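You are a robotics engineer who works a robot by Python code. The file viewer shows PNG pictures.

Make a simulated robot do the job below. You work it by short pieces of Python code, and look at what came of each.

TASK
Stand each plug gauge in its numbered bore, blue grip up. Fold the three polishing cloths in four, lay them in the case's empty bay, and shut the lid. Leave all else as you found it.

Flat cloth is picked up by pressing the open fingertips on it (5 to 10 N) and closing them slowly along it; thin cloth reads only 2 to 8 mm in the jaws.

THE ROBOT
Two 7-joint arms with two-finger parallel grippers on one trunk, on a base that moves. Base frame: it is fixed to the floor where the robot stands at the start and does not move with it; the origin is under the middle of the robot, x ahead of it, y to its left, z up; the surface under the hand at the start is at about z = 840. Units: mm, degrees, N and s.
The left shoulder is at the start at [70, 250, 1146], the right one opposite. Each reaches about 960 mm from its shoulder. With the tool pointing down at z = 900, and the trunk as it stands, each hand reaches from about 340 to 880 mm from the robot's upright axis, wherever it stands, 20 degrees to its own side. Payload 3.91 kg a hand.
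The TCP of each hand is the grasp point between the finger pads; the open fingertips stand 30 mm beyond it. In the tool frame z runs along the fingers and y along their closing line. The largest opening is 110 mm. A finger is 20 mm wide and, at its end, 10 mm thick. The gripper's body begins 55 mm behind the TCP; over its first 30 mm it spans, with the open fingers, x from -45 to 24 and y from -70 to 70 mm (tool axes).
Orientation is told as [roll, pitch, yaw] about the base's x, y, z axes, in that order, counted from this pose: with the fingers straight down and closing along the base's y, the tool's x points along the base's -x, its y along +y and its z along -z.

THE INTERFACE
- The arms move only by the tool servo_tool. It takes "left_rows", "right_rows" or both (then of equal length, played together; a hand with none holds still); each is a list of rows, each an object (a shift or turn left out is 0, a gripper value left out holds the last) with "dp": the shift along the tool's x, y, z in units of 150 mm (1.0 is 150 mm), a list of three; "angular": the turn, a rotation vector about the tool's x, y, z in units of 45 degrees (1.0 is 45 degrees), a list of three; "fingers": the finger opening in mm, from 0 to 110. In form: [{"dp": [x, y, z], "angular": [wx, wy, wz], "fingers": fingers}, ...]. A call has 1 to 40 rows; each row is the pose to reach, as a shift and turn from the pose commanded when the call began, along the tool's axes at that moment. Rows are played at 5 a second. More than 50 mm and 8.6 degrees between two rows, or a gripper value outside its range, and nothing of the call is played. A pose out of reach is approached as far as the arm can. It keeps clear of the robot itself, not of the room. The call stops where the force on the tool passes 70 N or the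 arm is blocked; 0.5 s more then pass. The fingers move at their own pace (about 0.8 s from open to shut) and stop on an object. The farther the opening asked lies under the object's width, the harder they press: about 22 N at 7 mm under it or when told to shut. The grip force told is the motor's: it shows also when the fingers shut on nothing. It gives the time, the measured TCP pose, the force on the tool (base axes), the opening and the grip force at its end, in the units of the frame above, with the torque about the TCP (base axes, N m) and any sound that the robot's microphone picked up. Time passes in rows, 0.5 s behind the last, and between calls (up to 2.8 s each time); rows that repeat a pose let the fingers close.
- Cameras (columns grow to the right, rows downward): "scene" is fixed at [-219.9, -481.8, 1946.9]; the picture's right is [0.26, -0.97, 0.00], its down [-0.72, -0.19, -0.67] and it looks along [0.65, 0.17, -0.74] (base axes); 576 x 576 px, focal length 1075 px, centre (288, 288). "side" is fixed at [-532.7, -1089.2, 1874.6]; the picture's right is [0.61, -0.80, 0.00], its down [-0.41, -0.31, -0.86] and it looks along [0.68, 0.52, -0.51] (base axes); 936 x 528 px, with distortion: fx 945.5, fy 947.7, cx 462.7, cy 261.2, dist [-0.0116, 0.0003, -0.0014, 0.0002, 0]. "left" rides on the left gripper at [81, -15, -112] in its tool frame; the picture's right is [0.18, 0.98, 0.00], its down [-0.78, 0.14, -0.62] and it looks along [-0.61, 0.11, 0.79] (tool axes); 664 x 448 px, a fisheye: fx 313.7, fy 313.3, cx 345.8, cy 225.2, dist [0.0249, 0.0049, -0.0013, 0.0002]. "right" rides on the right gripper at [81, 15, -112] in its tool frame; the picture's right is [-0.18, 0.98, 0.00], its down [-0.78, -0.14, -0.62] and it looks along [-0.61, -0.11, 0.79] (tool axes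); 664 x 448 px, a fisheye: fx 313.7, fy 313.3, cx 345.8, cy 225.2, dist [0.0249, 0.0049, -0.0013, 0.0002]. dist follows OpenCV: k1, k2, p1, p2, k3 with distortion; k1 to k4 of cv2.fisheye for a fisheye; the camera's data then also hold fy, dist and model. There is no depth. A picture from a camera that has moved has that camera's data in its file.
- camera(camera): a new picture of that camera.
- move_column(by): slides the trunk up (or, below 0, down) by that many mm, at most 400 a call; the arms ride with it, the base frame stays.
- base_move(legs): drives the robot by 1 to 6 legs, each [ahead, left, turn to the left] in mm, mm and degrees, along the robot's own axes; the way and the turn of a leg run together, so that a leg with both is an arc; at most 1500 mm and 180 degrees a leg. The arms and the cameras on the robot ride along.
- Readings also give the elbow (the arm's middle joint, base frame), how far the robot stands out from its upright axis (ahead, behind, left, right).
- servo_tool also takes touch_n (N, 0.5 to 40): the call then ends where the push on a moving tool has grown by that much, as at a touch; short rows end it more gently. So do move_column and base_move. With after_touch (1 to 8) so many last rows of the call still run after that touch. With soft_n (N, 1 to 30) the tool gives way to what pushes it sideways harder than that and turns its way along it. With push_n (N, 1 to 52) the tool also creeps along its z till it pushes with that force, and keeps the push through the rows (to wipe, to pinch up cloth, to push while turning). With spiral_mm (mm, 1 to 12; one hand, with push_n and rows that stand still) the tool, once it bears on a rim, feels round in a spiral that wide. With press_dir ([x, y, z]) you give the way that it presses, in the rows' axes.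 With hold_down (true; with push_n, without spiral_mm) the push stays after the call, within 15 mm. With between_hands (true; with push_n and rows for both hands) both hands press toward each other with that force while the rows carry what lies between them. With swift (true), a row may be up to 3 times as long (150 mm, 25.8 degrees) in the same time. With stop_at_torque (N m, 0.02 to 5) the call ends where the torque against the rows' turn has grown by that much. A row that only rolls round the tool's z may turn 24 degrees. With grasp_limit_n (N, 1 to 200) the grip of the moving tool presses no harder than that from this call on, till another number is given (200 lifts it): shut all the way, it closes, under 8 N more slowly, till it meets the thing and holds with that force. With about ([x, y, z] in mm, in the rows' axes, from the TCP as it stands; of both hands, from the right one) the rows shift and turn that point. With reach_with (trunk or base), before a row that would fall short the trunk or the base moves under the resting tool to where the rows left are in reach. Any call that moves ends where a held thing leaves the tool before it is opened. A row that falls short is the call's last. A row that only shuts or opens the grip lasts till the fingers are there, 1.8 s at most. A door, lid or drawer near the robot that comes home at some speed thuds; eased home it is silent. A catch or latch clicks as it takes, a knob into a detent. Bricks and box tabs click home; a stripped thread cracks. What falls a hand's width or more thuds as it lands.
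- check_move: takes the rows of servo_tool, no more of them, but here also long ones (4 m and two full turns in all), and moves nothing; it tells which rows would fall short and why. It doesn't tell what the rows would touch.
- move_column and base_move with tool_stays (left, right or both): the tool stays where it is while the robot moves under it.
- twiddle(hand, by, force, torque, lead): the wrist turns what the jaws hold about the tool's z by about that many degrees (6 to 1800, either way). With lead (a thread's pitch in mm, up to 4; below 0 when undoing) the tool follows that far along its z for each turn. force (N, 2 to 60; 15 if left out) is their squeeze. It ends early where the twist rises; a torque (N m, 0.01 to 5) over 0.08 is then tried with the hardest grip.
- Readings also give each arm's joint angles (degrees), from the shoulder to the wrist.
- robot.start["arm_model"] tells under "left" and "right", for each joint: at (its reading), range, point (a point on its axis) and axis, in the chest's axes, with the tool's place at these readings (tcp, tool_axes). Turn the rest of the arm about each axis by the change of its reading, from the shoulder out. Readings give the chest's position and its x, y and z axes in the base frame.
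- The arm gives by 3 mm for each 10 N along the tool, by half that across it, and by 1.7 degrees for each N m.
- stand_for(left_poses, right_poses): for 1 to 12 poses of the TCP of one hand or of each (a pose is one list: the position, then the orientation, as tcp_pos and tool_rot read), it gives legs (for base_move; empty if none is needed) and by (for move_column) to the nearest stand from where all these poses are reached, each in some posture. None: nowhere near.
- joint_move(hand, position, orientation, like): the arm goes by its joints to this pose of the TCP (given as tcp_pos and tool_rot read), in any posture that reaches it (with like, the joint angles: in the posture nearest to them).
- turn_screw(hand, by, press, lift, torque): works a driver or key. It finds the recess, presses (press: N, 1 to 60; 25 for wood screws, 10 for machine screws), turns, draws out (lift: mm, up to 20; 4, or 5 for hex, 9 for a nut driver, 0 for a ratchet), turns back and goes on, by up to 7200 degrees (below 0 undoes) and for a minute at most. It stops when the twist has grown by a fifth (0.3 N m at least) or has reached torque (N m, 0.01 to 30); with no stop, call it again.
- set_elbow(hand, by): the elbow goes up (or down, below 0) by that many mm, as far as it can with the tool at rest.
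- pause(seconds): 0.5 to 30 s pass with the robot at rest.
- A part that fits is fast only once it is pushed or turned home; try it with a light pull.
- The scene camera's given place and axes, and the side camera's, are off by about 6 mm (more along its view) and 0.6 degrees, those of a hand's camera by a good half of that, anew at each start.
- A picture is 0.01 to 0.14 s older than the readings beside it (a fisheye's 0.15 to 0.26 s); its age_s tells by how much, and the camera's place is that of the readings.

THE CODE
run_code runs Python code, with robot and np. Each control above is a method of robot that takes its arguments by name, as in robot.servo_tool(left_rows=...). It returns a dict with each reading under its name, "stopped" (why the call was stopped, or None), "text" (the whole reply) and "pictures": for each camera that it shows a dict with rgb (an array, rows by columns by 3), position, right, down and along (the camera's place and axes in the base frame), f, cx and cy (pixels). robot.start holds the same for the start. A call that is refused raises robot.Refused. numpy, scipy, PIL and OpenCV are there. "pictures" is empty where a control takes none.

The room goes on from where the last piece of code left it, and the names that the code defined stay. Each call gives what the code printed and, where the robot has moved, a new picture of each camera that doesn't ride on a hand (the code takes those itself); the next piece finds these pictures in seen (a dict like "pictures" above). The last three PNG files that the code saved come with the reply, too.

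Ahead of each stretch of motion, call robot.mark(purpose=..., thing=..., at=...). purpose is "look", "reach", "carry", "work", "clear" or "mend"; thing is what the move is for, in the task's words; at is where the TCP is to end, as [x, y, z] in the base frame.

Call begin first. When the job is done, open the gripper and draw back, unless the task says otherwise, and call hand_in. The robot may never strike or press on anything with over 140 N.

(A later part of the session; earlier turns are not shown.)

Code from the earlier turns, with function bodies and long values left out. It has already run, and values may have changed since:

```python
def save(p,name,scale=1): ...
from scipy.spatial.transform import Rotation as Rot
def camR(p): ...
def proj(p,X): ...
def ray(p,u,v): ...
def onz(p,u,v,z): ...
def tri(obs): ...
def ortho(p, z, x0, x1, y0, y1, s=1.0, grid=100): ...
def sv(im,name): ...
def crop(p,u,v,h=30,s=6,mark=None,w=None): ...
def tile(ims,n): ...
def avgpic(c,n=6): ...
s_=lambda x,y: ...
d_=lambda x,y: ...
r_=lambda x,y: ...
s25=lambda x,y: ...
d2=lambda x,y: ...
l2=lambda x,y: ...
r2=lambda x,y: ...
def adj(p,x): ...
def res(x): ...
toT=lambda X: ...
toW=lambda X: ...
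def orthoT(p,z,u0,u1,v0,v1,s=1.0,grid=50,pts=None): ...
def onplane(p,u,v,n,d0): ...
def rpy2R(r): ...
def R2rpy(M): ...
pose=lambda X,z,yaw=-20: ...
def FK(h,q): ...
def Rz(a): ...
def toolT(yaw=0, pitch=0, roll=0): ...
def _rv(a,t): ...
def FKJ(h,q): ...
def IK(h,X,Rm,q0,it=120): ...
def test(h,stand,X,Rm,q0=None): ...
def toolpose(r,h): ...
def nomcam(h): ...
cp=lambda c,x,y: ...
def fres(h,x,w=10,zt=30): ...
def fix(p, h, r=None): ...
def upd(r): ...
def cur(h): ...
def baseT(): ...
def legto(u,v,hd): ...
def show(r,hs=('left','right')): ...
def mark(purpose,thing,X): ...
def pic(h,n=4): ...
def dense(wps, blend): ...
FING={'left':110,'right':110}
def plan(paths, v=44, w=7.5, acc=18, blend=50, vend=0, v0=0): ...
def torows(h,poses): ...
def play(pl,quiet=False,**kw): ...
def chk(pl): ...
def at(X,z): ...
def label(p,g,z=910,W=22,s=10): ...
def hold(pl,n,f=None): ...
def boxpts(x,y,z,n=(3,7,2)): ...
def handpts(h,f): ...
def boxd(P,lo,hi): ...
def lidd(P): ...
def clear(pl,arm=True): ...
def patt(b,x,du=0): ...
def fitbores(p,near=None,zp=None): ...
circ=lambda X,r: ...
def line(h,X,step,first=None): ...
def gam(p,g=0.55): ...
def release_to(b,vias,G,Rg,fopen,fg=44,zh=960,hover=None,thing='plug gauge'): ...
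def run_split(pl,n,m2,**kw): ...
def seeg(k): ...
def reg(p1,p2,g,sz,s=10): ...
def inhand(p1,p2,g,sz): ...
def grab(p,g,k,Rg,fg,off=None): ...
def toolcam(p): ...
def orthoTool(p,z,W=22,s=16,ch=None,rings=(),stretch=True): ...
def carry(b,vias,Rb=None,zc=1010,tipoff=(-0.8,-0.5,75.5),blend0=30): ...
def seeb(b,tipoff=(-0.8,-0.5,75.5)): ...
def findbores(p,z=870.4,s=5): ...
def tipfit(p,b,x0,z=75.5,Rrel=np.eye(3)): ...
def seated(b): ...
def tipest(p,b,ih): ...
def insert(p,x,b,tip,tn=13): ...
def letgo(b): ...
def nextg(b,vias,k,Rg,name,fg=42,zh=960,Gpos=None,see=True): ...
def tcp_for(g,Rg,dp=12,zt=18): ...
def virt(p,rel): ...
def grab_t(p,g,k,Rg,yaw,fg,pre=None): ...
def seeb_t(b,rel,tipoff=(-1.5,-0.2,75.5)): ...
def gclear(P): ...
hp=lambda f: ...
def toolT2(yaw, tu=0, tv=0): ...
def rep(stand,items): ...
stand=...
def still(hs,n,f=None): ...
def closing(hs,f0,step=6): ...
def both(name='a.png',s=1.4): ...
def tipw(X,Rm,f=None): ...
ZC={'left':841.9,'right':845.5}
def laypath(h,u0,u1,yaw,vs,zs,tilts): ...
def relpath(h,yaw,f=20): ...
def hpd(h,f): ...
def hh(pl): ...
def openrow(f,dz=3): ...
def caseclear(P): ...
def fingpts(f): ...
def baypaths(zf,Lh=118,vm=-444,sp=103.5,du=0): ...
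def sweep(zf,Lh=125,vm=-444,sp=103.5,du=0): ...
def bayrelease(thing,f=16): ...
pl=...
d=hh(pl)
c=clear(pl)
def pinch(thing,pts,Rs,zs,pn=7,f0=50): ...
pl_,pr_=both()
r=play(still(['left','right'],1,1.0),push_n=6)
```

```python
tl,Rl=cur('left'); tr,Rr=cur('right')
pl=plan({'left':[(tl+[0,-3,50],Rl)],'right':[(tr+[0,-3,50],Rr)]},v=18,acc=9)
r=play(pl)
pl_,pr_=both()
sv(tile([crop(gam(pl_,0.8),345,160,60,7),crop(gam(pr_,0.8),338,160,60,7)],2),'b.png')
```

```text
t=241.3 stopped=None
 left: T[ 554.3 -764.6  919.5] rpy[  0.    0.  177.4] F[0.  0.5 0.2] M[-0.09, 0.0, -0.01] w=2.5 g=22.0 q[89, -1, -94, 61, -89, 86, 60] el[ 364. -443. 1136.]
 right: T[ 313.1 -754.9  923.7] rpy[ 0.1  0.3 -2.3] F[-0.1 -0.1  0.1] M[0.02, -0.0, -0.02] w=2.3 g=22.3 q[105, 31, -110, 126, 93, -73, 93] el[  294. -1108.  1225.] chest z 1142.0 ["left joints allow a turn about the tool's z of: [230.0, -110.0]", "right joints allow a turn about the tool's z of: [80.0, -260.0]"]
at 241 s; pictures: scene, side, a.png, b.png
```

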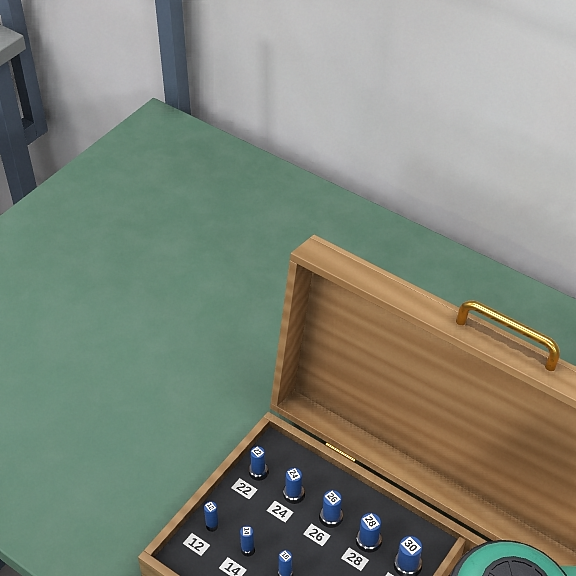

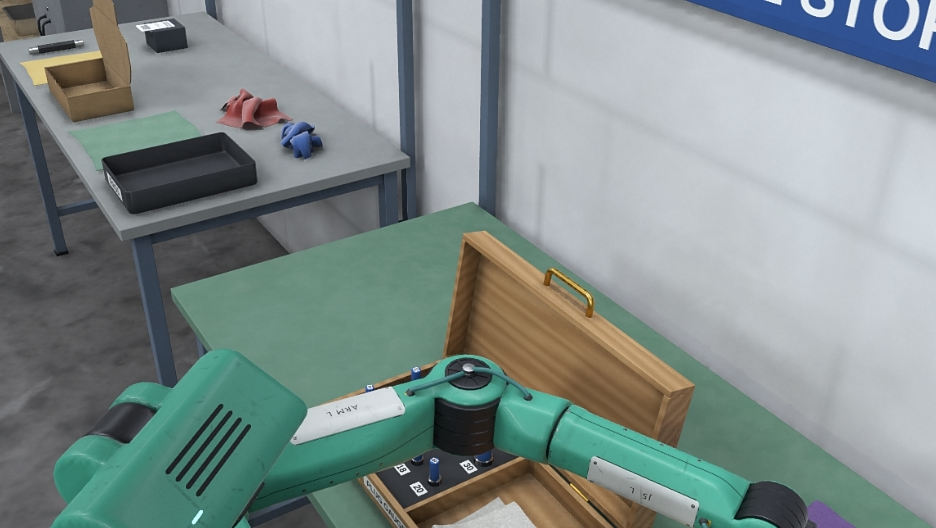

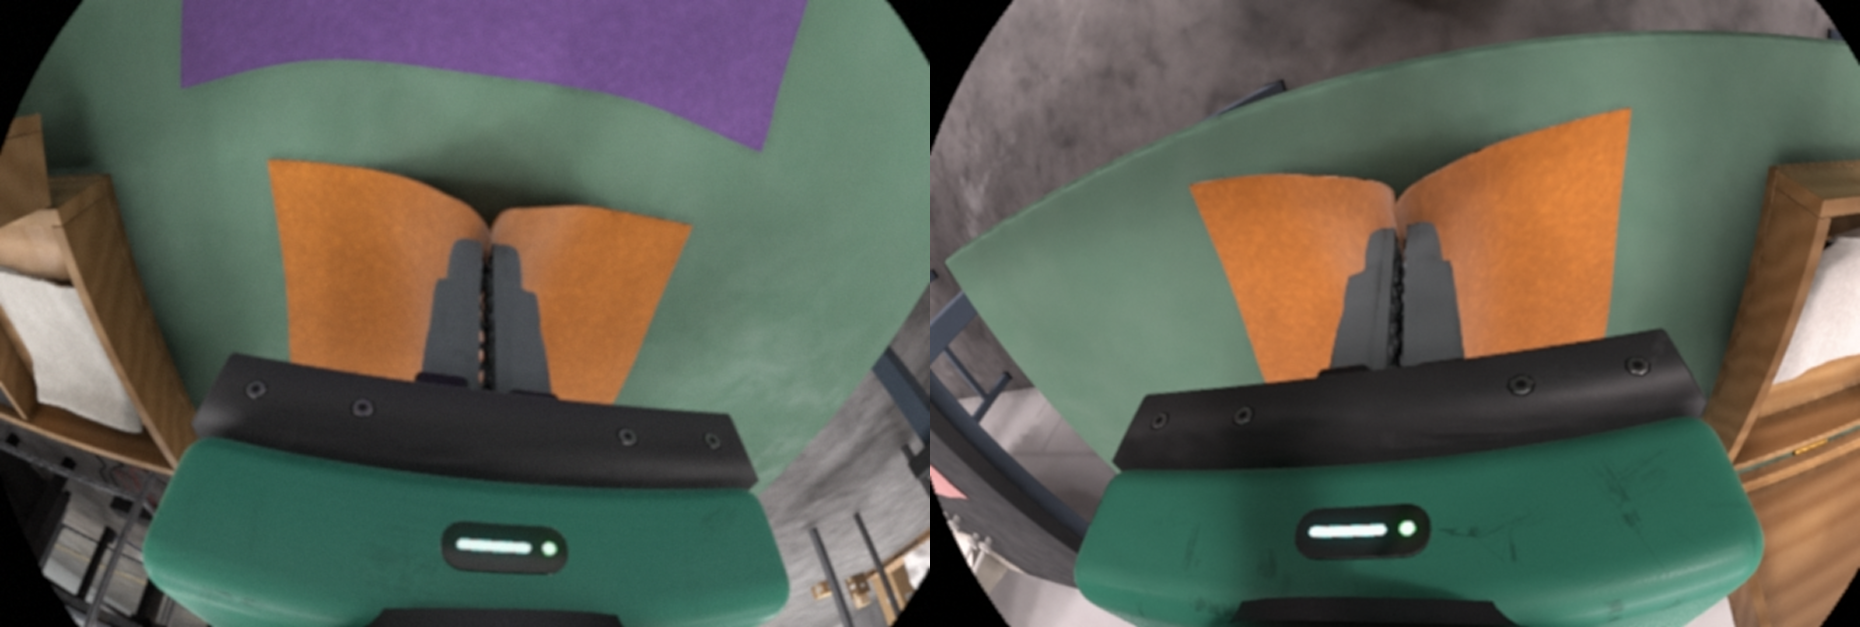

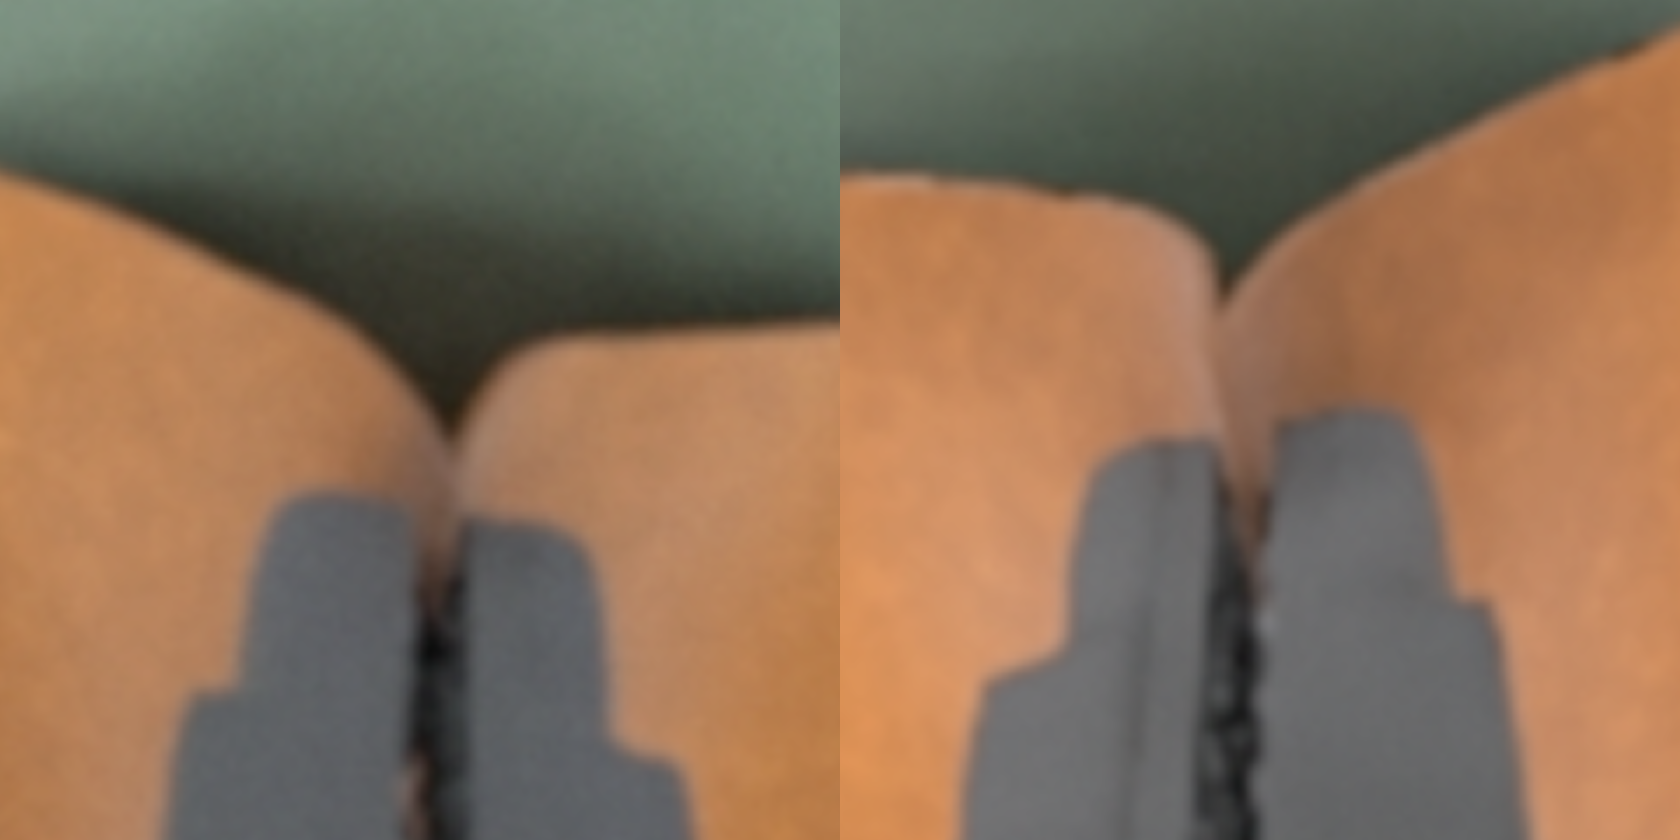

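```python
def toolT3(yaw,lean,ang):
    # wrist leaned by 'lean' degrees toward the horizontal direction 'ang'
    a=np.radians(ang); return Rot.from_rotvec(np.radians(lean)*np.array([-np.sin(a),np.cos(a),0])).as_matrix()@toolT(yaw)
def lay1(Cend,rot,half,far,yaws,pts,dsign=1):
    e=Rz(rot)@[1,0,0]; d=dsign*(Rz(rot)@[0,1,0]); out={}
    for h in ('left','right'):
        s=1 if h==far else -1
        out[h]=[tipw(np.array([*Cend,ZC[h]+z])+s*half*e-back*d,toolT3(yaws[h]+rot,a,rot+90*dsign)) for back,z,a in pts]
    return out
half=np.linalg.norm((cur('left')[0]-cur('right')[0])[:2])/2; print(half)
LP=[(138,146,9),(124,120,12),(55,50,22),(0,11,27)]
w=lay1((447,-703),-14,half-0.3,'left',{'left':180,'right':0},LP)
up={h:[tipw(cur(h)[0]+[-3,-22,25],toolT3(y-6,3,84)),w[h][0]] for h,y in (('left',180),('right',0))}
pl=plan({h:up[h]+w[h][1:] for h in up},v=22,acc=8,blend=30); c=clear(pl); r=chk(pl)
for h,ps in pl.items():
    X,Rm,F=ps[-1]; P=hpd(h,20)@Rm.T+X; print(h,'case',boxd(P,[325,-553,830],[565,-60,888]).min().round(),'low',P[:,2].min().round())
assert 'every row' in r['text'] and c['left'][0]>15 and c['left'][1]>10
pl=plan(up,v=24,acc=9,blend=40); play(pl)
pl_,pr_=both()
```

```text
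120.74399570993168
clearance hand/arm/joint margin {'left': (17, 4, 14), 'right': (171, 185, 17)}
18 rows: every row is in reach
left case 59.0 low 841.0
right case 19.0 low 844.0
Traceback (most recent call last):
  File "code75", line 18, in <module>
    assert 'every row' in r['text'] and c['left'][0]>15 and c['left'][1]>10
           ^^^^^^^^^^^^^^^^^^^^^^^^^^^^^^^^^^^^^^^^^^^^^^^^^^^^^^^^^^^^^^^^
AssertionError
at 241 s; pictures: scene, side
```

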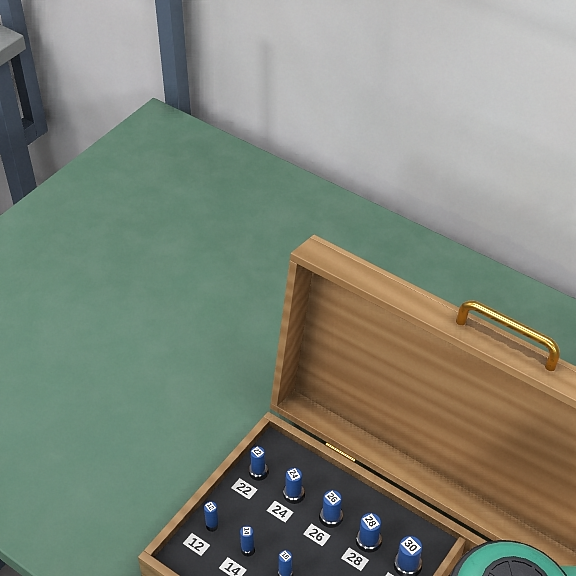

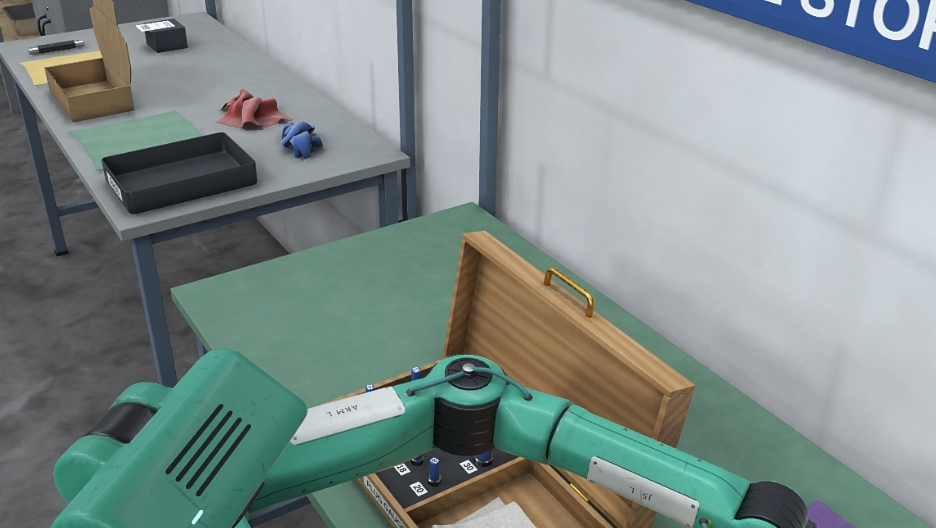

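```python
LP=[(138,146,9),(124,120,12),(55,50,21),(0,11,25)]; ROT=-11; CE=np.array([432,-712.])
w=lay1(CE,ROT,half-0.3,'left',{'left':180,'right':0},LP)
up={h:[tipw(cur(h)[0]+[-6,-22,25],toolT3(y-5,3,85)),w[h][0]] for h,y in (('left',180),('right',0))}
pl=plan({h:up[h]+w[h][1:] for h in up},v=22,acc=8,blend=30); c=clear(pl); r=chk(pl)
assert 'every row' in r['text'] and c['left'][0]>15 and c['left'][1]>15
pl=plan(up,v=24,acc=9,blend=40); play(pl)
pl_,pr_=both()
```

```text
clearance hand/arm/joint margin {'left': (33, 21, 14), 'right': (196, 211, 15)}
18 rows: every row is in reach
t=243.5 stopped=None
 left: T[ 525.8 -865.  1017.1] rpy[  9.2  -0.2 169.2] F[ 0.1  0.7 -0.2] M[-0.05, 0.0, 0.03] w=2.5 g=22.2 q[94, -10, -86, 53, -83, 88, 54] el[ 352. -508. 1174.]
 right: T[ 288.3 -819.7 1021.1] rpy[ -9.    0.  -11.2] F[-0.3 -0.1  0.1] M[0.03, -0.03, 0.0] w=2.3 g=21.6 q[118, 38, -107, 130, 108, -86, 97] el[  244. -1148.  1287.] chest z 1142.1 ["left joints allow a turn about the tool's z of: [220.0, -120.0]", "right joints allow a turn about the tool's z of: [100.0, -270.0]"]
at 245 s; pictures: scene, side, a.png
```

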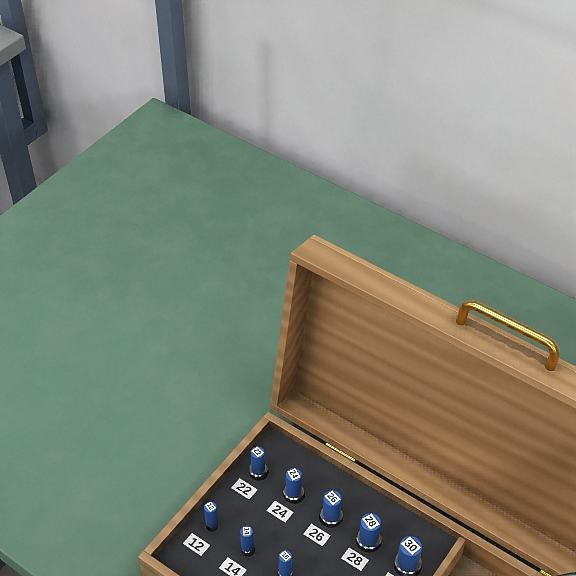

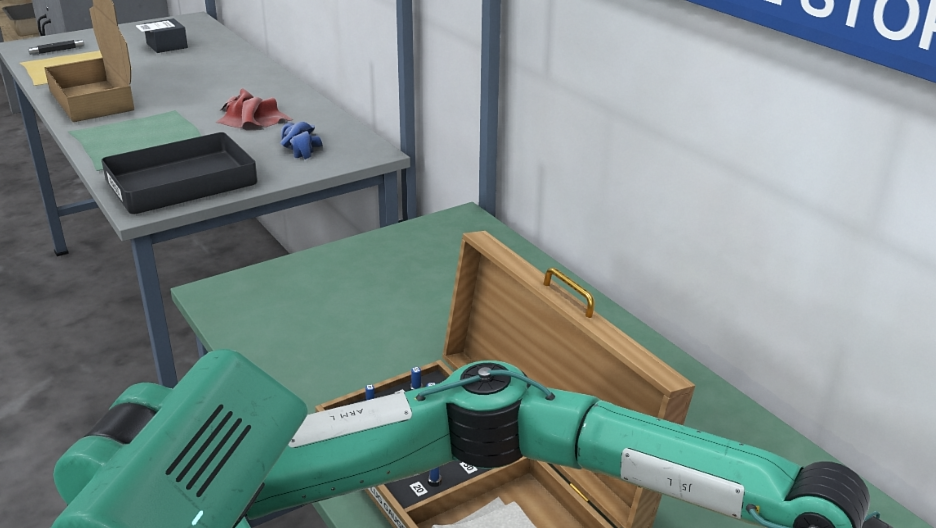

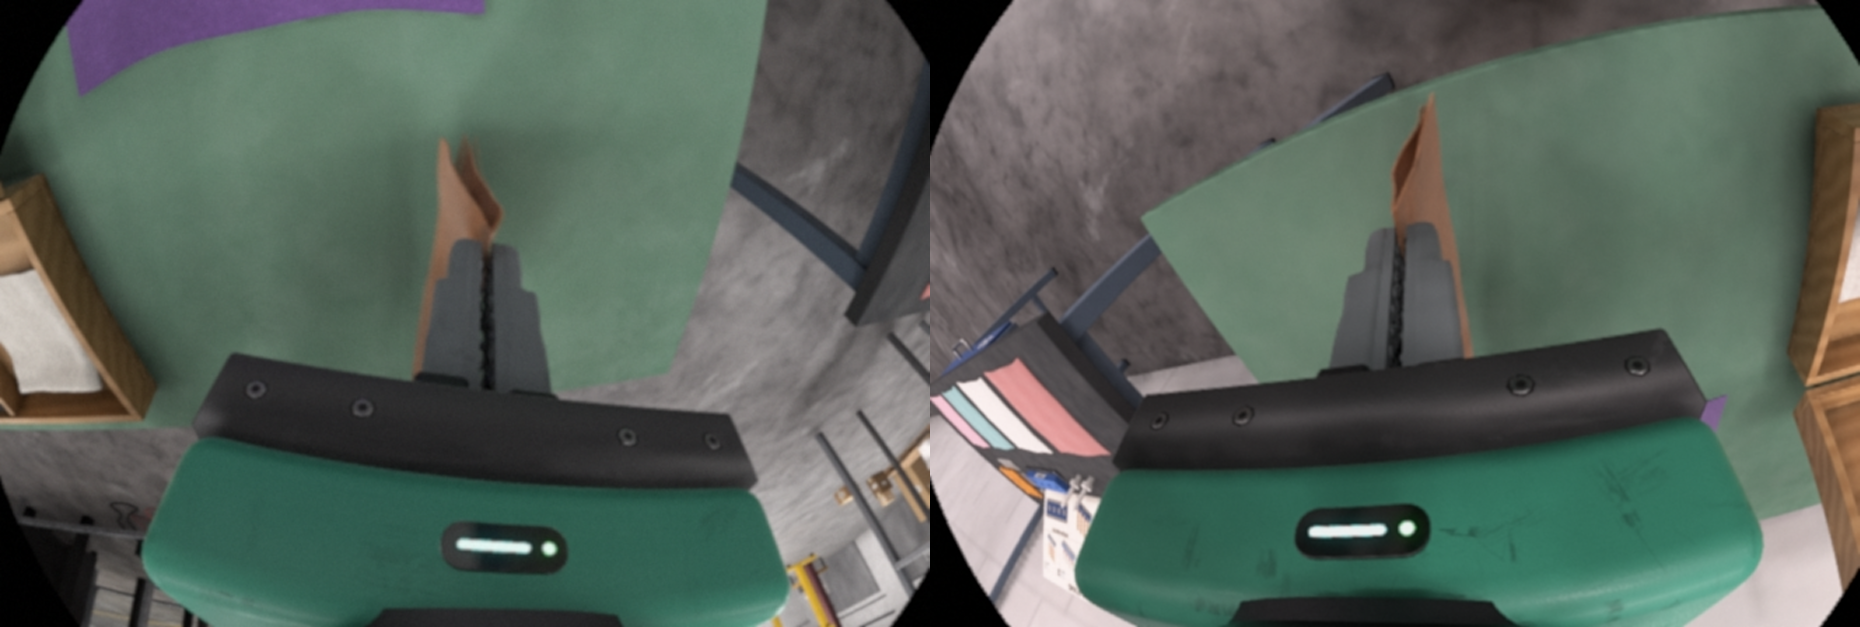

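```python
import inspect
print(baseT())
for h in ('left','right'):
    print(h, cur(h))
print({h:[np.round(x[0],1) for x in w[h]] for h in w})
```

```text
[-108.9 -659.1   -1.2]
left (array([ 525.8, -865. , 1017.1]), array([[ 1. , -0.2, -0. ],
       [-0.2, -1. , -0.2],
       [-0. ,  0.2, -1. ]]))
right (array([ 288.3, -819.7, 1021.1]), array([[-1. ,  0.2, -0. ],
       [ 0.2,  1. , -0.2],
       [ 0. , -0.2, -1. ]]))
{'left': [array([ 524.8, -865.8, 1017.5]), array([ 527.8, -850.6,  991.2]), array([ 541.8, -778.4,  919.9]), array([ 552.7, -722.5,  880.1])], 'right': [array([ 288.3, -819.9, 1021.1]), array([ 291.3, -804.6,  994.8]), array([ 305.3, -732.5,  923.5]), array([ 316.2, -676.6,  883.7])]}
at 245 s; pictures: none, as the robot has not moved
```

```python
pl=plan({h:w[h][1:] for h in w},v=22,acc=8,blend=30)
clear(pl); r=chk(pl); print(r['text'][:200])
mark('work','orange polishing cloth',w['left'][-1][0])
r=play(pl)
a,b=both()
```

```text
clearance hand/arm/joint margin {'left': (33, 21, 13), 'right': (196, 211, 14)}
12 rows: every row is in reach
every row is in reach
t=248.5 stopped=None
 left: T[ 553.5 -722.5  880.5] rpy[ 24.9   0.  168.9] F[-0.3  0.5  0. ] M[-0.05, -0.04, 0.03] w=2.5 g=22.0 q[78, 14, -84, 71, -84, 71, 44] el[ 353. -340. 1066.]
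 right: T[ 315.4 -675.1  884. ] rpy[-24.7   0.  -10.8] F[-0.1 -0.5  0.2] M[0.09, -0.02, -0.02] w=2.3 g=21.7 q[103, 4, -115, 107, 103, -87, 106] el[ 348. -930. 1222.] chest z 1142.3 ["left joints allow a turn about the tool's z of: [210.0, -130.0]", "right joints allow a turn about the tool's z of: [80.0, -280.0]"]
at 249 s; pictures: scene, side, a.png
```

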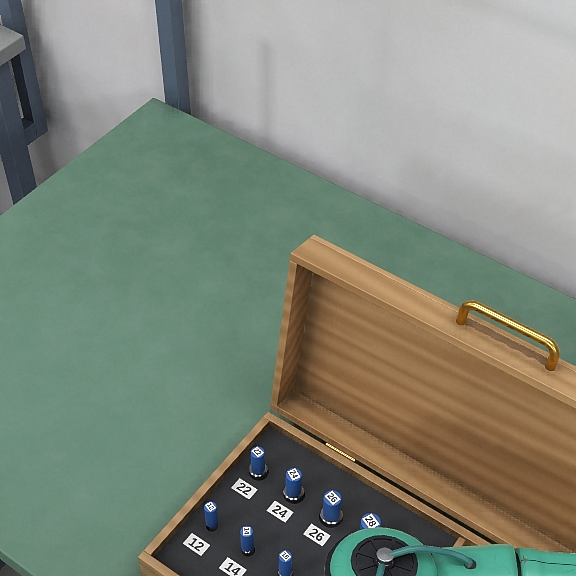

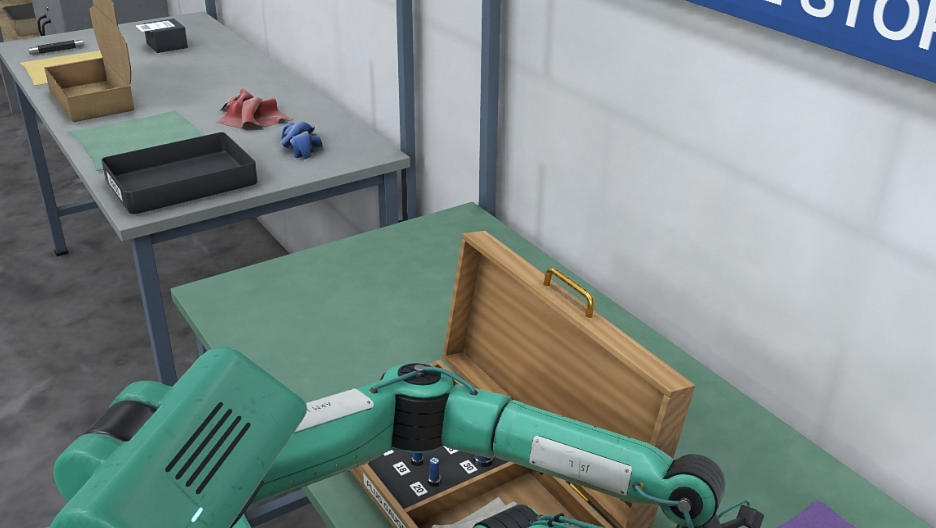

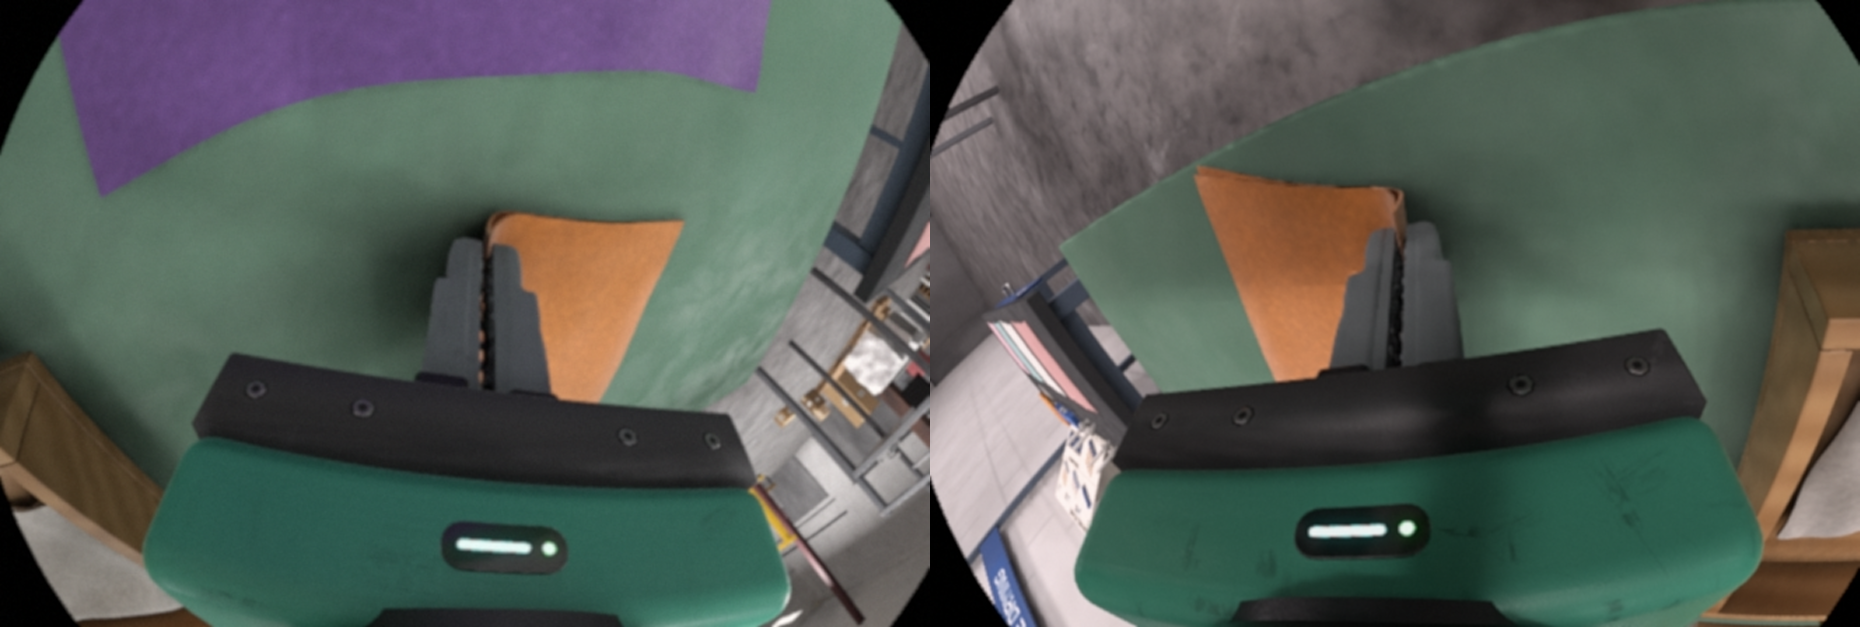

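```python
A=orthoT(a,842,220,720,-950,-600,s=2); B=orthoT(b,845,220,720,-950,-600,s=2)
sv(tile([A,B],2),'o.png')
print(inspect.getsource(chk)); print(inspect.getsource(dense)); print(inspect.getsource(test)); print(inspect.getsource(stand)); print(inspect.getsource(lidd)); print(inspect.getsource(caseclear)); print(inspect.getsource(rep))
```

```text
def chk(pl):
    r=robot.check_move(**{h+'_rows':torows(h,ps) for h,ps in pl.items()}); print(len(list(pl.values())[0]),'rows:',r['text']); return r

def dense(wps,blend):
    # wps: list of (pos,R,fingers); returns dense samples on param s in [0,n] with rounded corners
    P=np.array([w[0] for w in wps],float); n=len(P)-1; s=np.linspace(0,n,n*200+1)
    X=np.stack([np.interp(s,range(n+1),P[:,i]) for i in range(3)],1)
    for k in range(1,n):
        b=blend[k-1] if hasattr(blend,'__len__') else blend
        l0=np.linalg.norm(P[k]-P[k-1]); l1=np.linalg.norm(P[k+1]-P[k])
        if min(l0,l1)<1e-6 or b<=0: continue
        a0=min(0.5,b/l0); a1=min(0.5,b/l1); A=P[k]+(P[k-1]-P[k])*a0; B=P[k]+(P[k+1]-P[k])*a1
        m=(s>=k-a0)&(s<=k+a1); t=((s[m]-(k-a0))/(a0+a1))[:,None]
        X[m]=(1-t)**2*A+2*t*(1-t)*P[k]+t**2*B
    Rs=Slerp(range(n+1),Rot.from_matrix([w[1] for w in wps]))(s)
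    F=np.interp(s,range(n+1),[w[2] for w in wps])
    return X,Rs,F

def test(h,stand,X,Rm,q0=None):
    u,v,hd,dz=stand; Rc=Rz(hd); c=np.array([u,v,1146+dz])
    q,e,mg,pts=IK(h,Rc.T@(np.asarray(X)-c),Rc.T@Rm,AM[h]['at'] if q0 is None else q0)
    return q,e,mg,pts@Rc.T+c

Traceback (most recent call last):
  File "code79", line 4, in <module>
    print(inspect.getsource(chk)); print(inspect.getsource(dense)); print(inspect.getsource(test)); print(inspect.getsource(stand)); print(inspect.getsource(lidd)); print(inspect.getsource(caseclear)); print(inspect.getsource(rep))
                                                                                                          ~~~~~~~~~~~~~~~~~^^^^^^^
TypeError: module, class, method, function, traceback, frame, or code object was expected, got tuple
at 249 s; pictures: o.png
```

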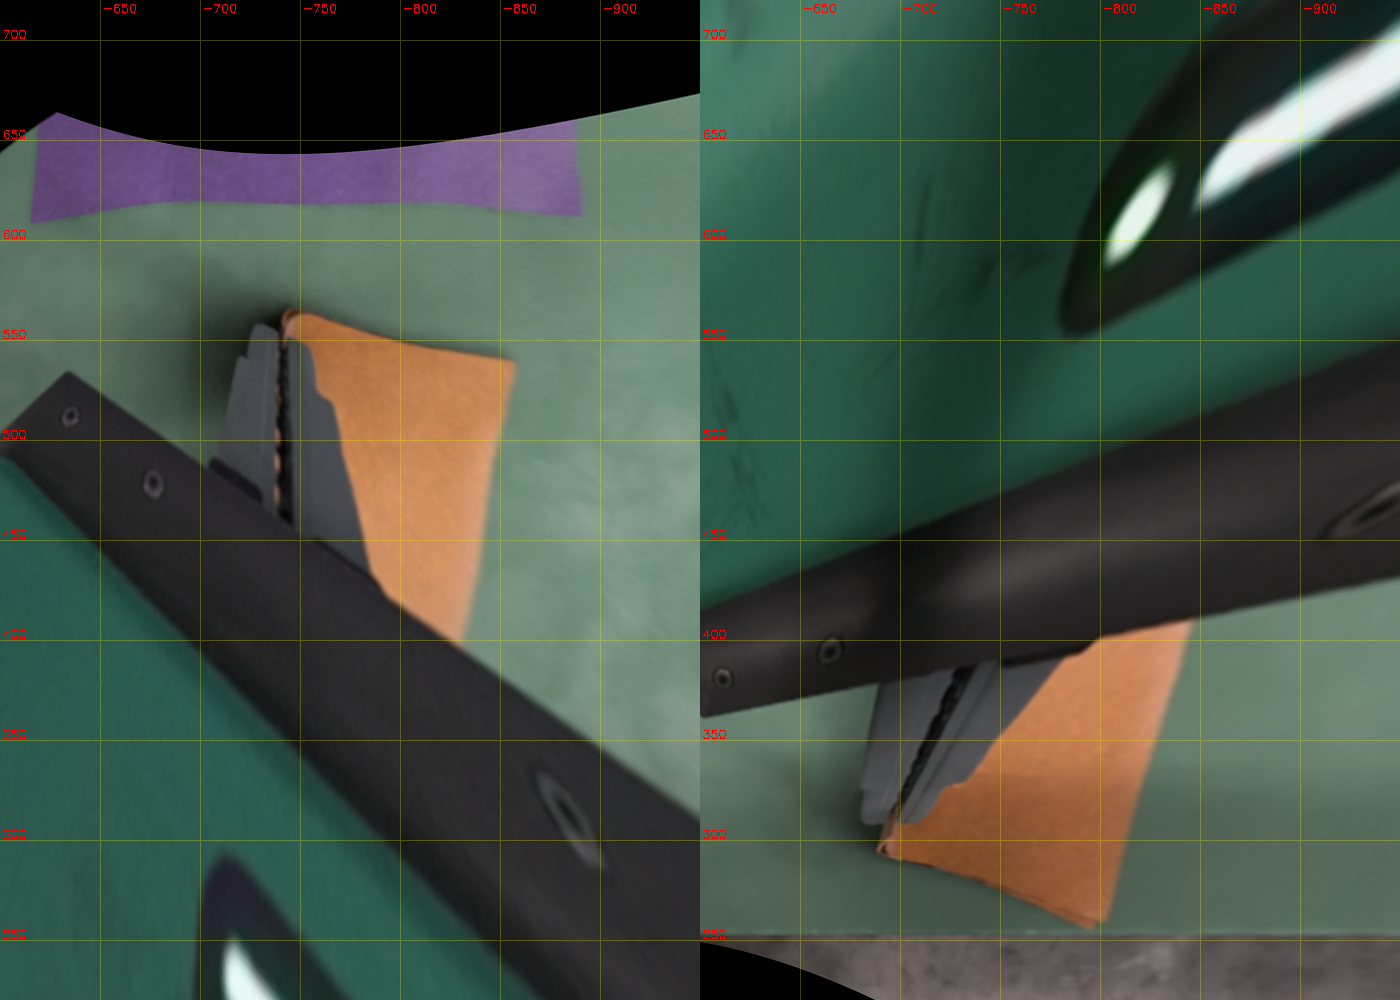

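```python
ROT=-11.7; d=Rz(ROT)@[0,1,0]; e=Rz(ROT)@[1,0,0]
C=np.array([411.5,-762.5,0]); SP=104
def rel2(h,yaw,rot,f=20,dsign=1):
    t,Rm=cur(h); tip=t+30*Rm[:,2]; dd=dsign*(Rz(rot)@[0,1,0])
    return [tipw(tip-5*dd+[0,0,12],toolT3(yaw,21,rot+90*dsign),f),tipw(tip-12*dd+[0,0,42],toolT3(yaw,10,rot+90*dsign),f)]
R2={'left':toolT3(270+ROT,4,ROT+90),'right':toolT3(90+ROT,4,ROT-90)}
hov={'left':C+SP/2*d+[0,0,895],'right':C-SP/2*d+[0,0,898]}
Fsave=dict(FING); FING['left']=FING['right']=20
P={}
for h,y0,y1 in (('left',169,270+ROT),('right',-11,90+ROT)):
    ws=rel2(h,y0,-11)
    t1=ws[-1][0]+30*ws[-1][1][:,2]
    # swing round the centre
    mid=(t1+hov[h])/2; v_=mid[:2]-C[:2]; mid[:2]=C[:2]+v_/np.linalg.norm(v_)*88; mid[2]+=6
    P[h]=ws+[tipw(mid,toolT((y0+y1)/2),36),tipw(hov[h],R2[h],50)]
pl=plan(P,v=40,acc=14,blend=[10,25,60])
for h in pl: pl[h]=[(cur(h)[0]+[0,0,3],cur(h)[1],20)]+pl[h]
FING.update(Fsave)
clear(pl); hh(pl); r=chk(pl)
```

```text
clearance hand/arm/joint margin {'left': (33, 21, 12), 'right': (197, 213, 21)}
hand-hand [151, 151, 151, 149, 137, 126, 113, 98, 81, 65, 50, 37, 27, 20, 18, 21, 25, 26]
18 rows: every row is in reach
at 249 s; pictures: scene, side
```

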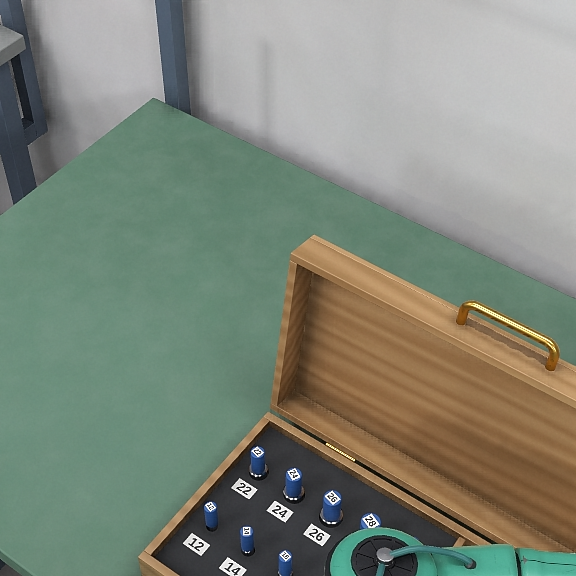

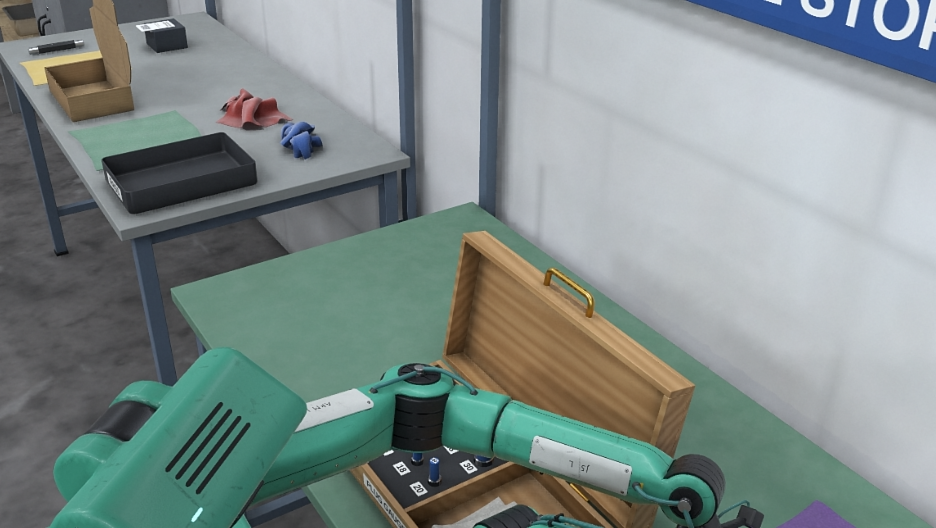

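```python
def swing(y0s,y1s,rot0,hov,R2,C,rad=96,dsign=1):
    Fsave=dict(FING); FING['left']=FING['right']=20; P={}
    for h in ('left','right'):
        ws=rel2(h,y0s[h],rot0,dsign=dsign); t1=ws[-1][0]+30*ws[-1][1][:,2]
        mid=(t1+hov[h])/2; v_=mid[:2]-C[:2]; mid[:2]=C[:2]+v_/np.linalg.norm(v_)*rad; mid[2]+=6
        P[h]=ws+[tipw(mid,toolT3((y0s[h]+y1s[h])/2,3,np.degrees(np.arctan2(v_[1],v_[0]))),36),tipw(hov[h],R2[h],50)]
    pl=plan(P,v=40,acc=14,blend=[10,25,60])
    for h in pl: pl[h]=[(cur(h)[0]+[0,0,3],cur(h)[1],20)]+pl[h]
    FING.update(Fsave); return pl
pl=swing({'left':169,'right':-11},{'left':270+ROT,'right':90+ROT},-11,hov,R2,C)
clear(pl); assert hh(pl)>20
mark('clear','orange polishing cloth',pl['left'][4][0])
openrow(20)
pl={h:ps[1:] for h,ps in pl.items()}
mark('reach','orange polishing cloth',pl['left'][-1][0])
r=play(pl)
a,b=both()
A=orthoT(a,843,220,620,-950,-600,s=2); B=orthoT(b,846,220,620,-950,-600,s=2)
sv(tile([A,B],2),'o.png')
```

```text
clearance hand/arm/joint margin {'left': (33, 21, 12), 'right': (197, 213, 19)}
hand-hand [151, 151, 151, 149, 140, 133, 124, 113, 99, 85, 68, 52, 38, 28, 22, 22, 25, 26]
t=253.9 stopped=None
 left: T[ 422.3 -710.4  924.1] rpy[   0.1   -4.  -101.7] F[-0.   0.6  0.4] M[-0.09, -0.01, 0.01] w=49.5 g=0.1 q[89, 15, -93, 98, -90, 83, 162] el[ 358. -332. 1136.]
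 right: T[ 399.8 -815.8  928. ] rpy[ 0.4 -4.1 78.2] F[-0.4 -0.1  0.5] M[0.0, -0.04, -0.03] w=49.3 g=0.1 q[103, 41, -110, 116, 95, -72, -7] el[  259. -1163.  1208.] chest z 1141.7 ["left joints allow a turn about the tool's z of: [160.0, -10.0]", "right joints allow a turn about the tool's z of: [140.0, -160.0]"]
at 254 s; pictures: scene, side, a.png, o.png
```

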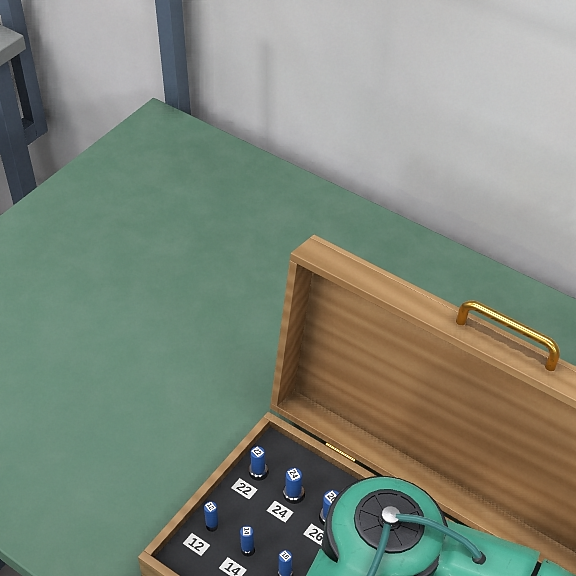

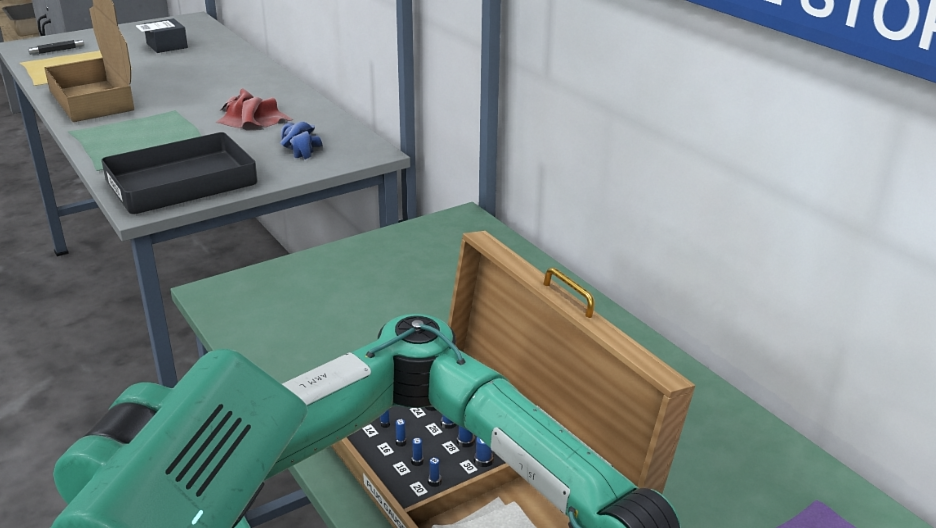

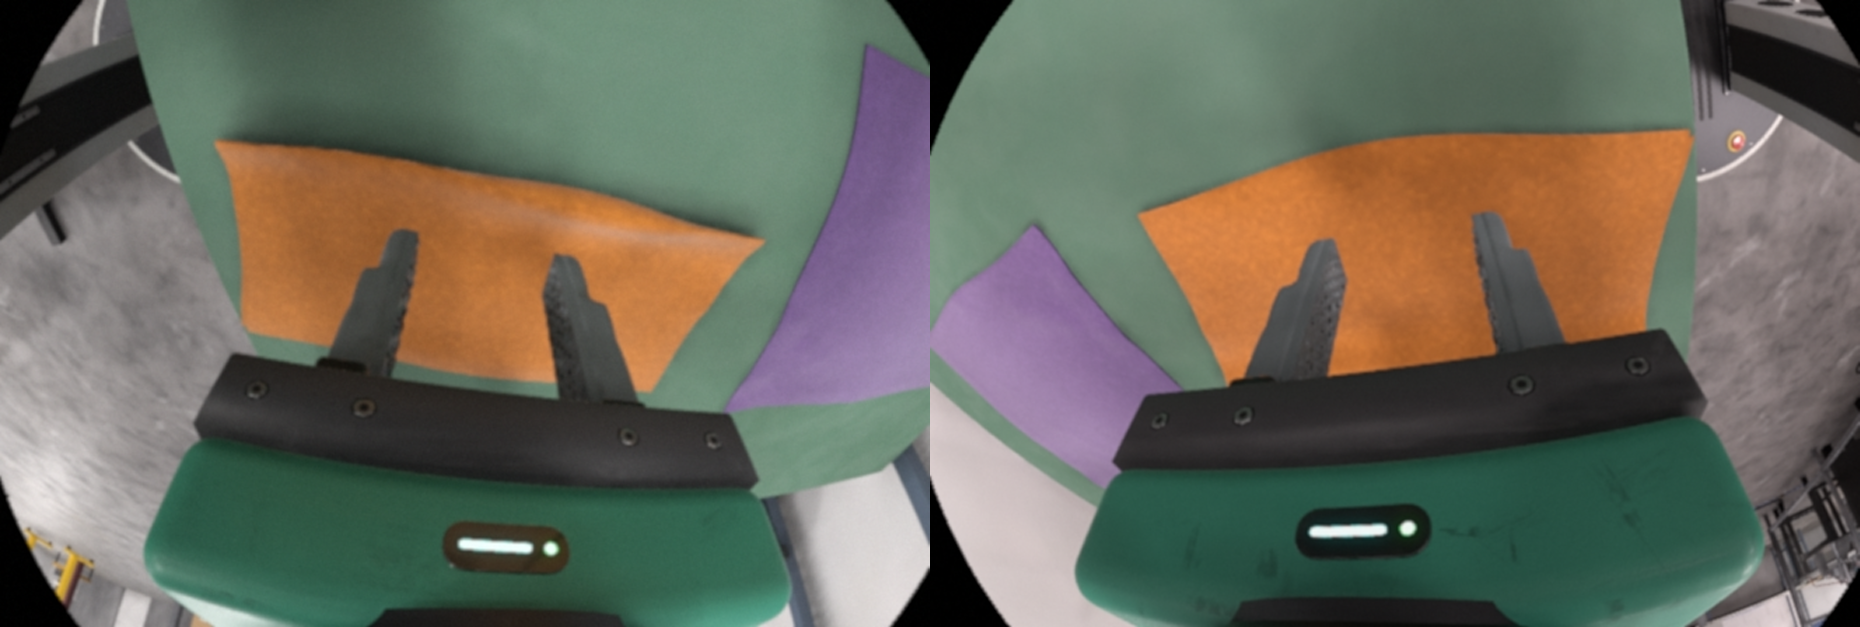

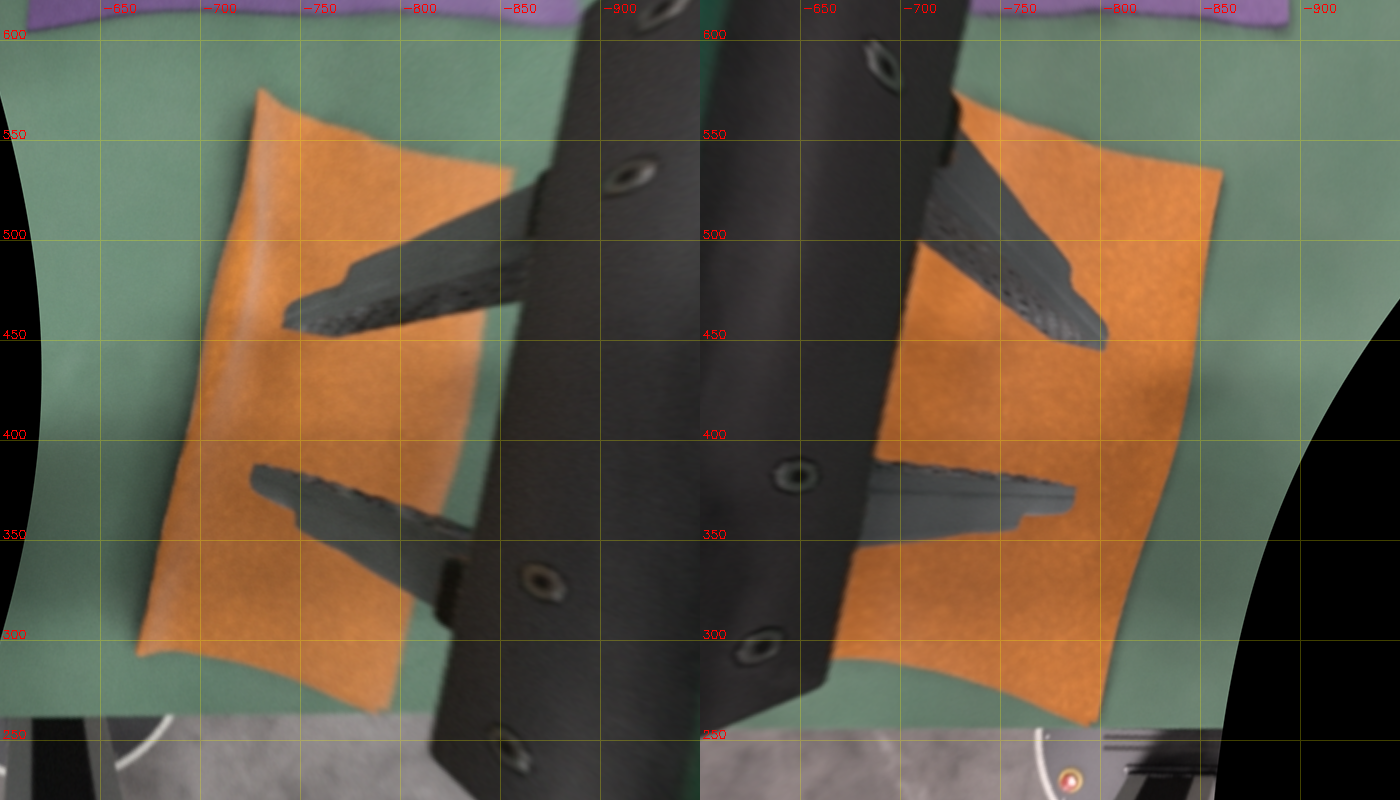

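```python
ROT=-12.7
R2={'left':toolT3(270+ROT,4,ROT+90),'right':toolT3(90+ROT,4,ROT-90)}
pts={'left':(427.5,-716),'right':(401,-819.5)}
mark('reach','orange polishing cloth',[427.5,-716,877])
r=pinch('orange polishing cloth',pts,R2,{'left':847,'right':850.5},pn=8)
a,b=both()
```

```text
hand-hand [26, 28, 29, 29]
t=256.9 stopped=None
 left: T[ 427.4 -713.8  872.6] rpy[  -0.1   -3.9 -102.5] F[-0.2  0.3  7.4] M[-0.0, 0.09, 0.0] w=49.3 g=0.0 q[85, 14, -96, 95, -94, 80, 160] el[ 359. -339. 1107.]
 right: T[ 400.7 -821.7  877.6] rpy[-0.1 -4.1 77.3] F[ 0.4 -0.1  6.6] M[0.02, 0.02, -0.02] w=49.3 g=0.1 q[98, 41, -112, 115, 89, -68, -6] el[  264. -1163.  1180.] chest z 1142.1 ["left joints allow a turn about the tool's z of: [170.0, -10.0]", "right joints allow a turn about the tool's z of: [140.0, -160.0]"]
t=260.2 stopped=None
 left: T[ 427.8 -713.9  872.4] rpy[   0.2   -4.  -102.7] F[-1.1  0.2  9.2] M[0.04, -0.01, 0.01] w=4.3 g=21.9 q[85, 14, -96, 95, -94, 80, 160] el[ 359. -339. 1107.]
 right: T[ 400.4 -820.4  878. ] rpy[-0.2 -4.  77.3] F[-0.3  0.4  8.6] M[-0.06, -0.04, -0.01] w=3.2 g=21.7 q[98, 41, -112, 115, 89, -69, -5] el[  265. -1163.  1180.] chest z 1142.0 ["left joints allow a turn about the tool's z of: [170.0, -10.0]", "right joints allow a turn about the tool's z of: [140.0, -160.0]"]
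at 260 s; pictures: scene, side, a.png
```

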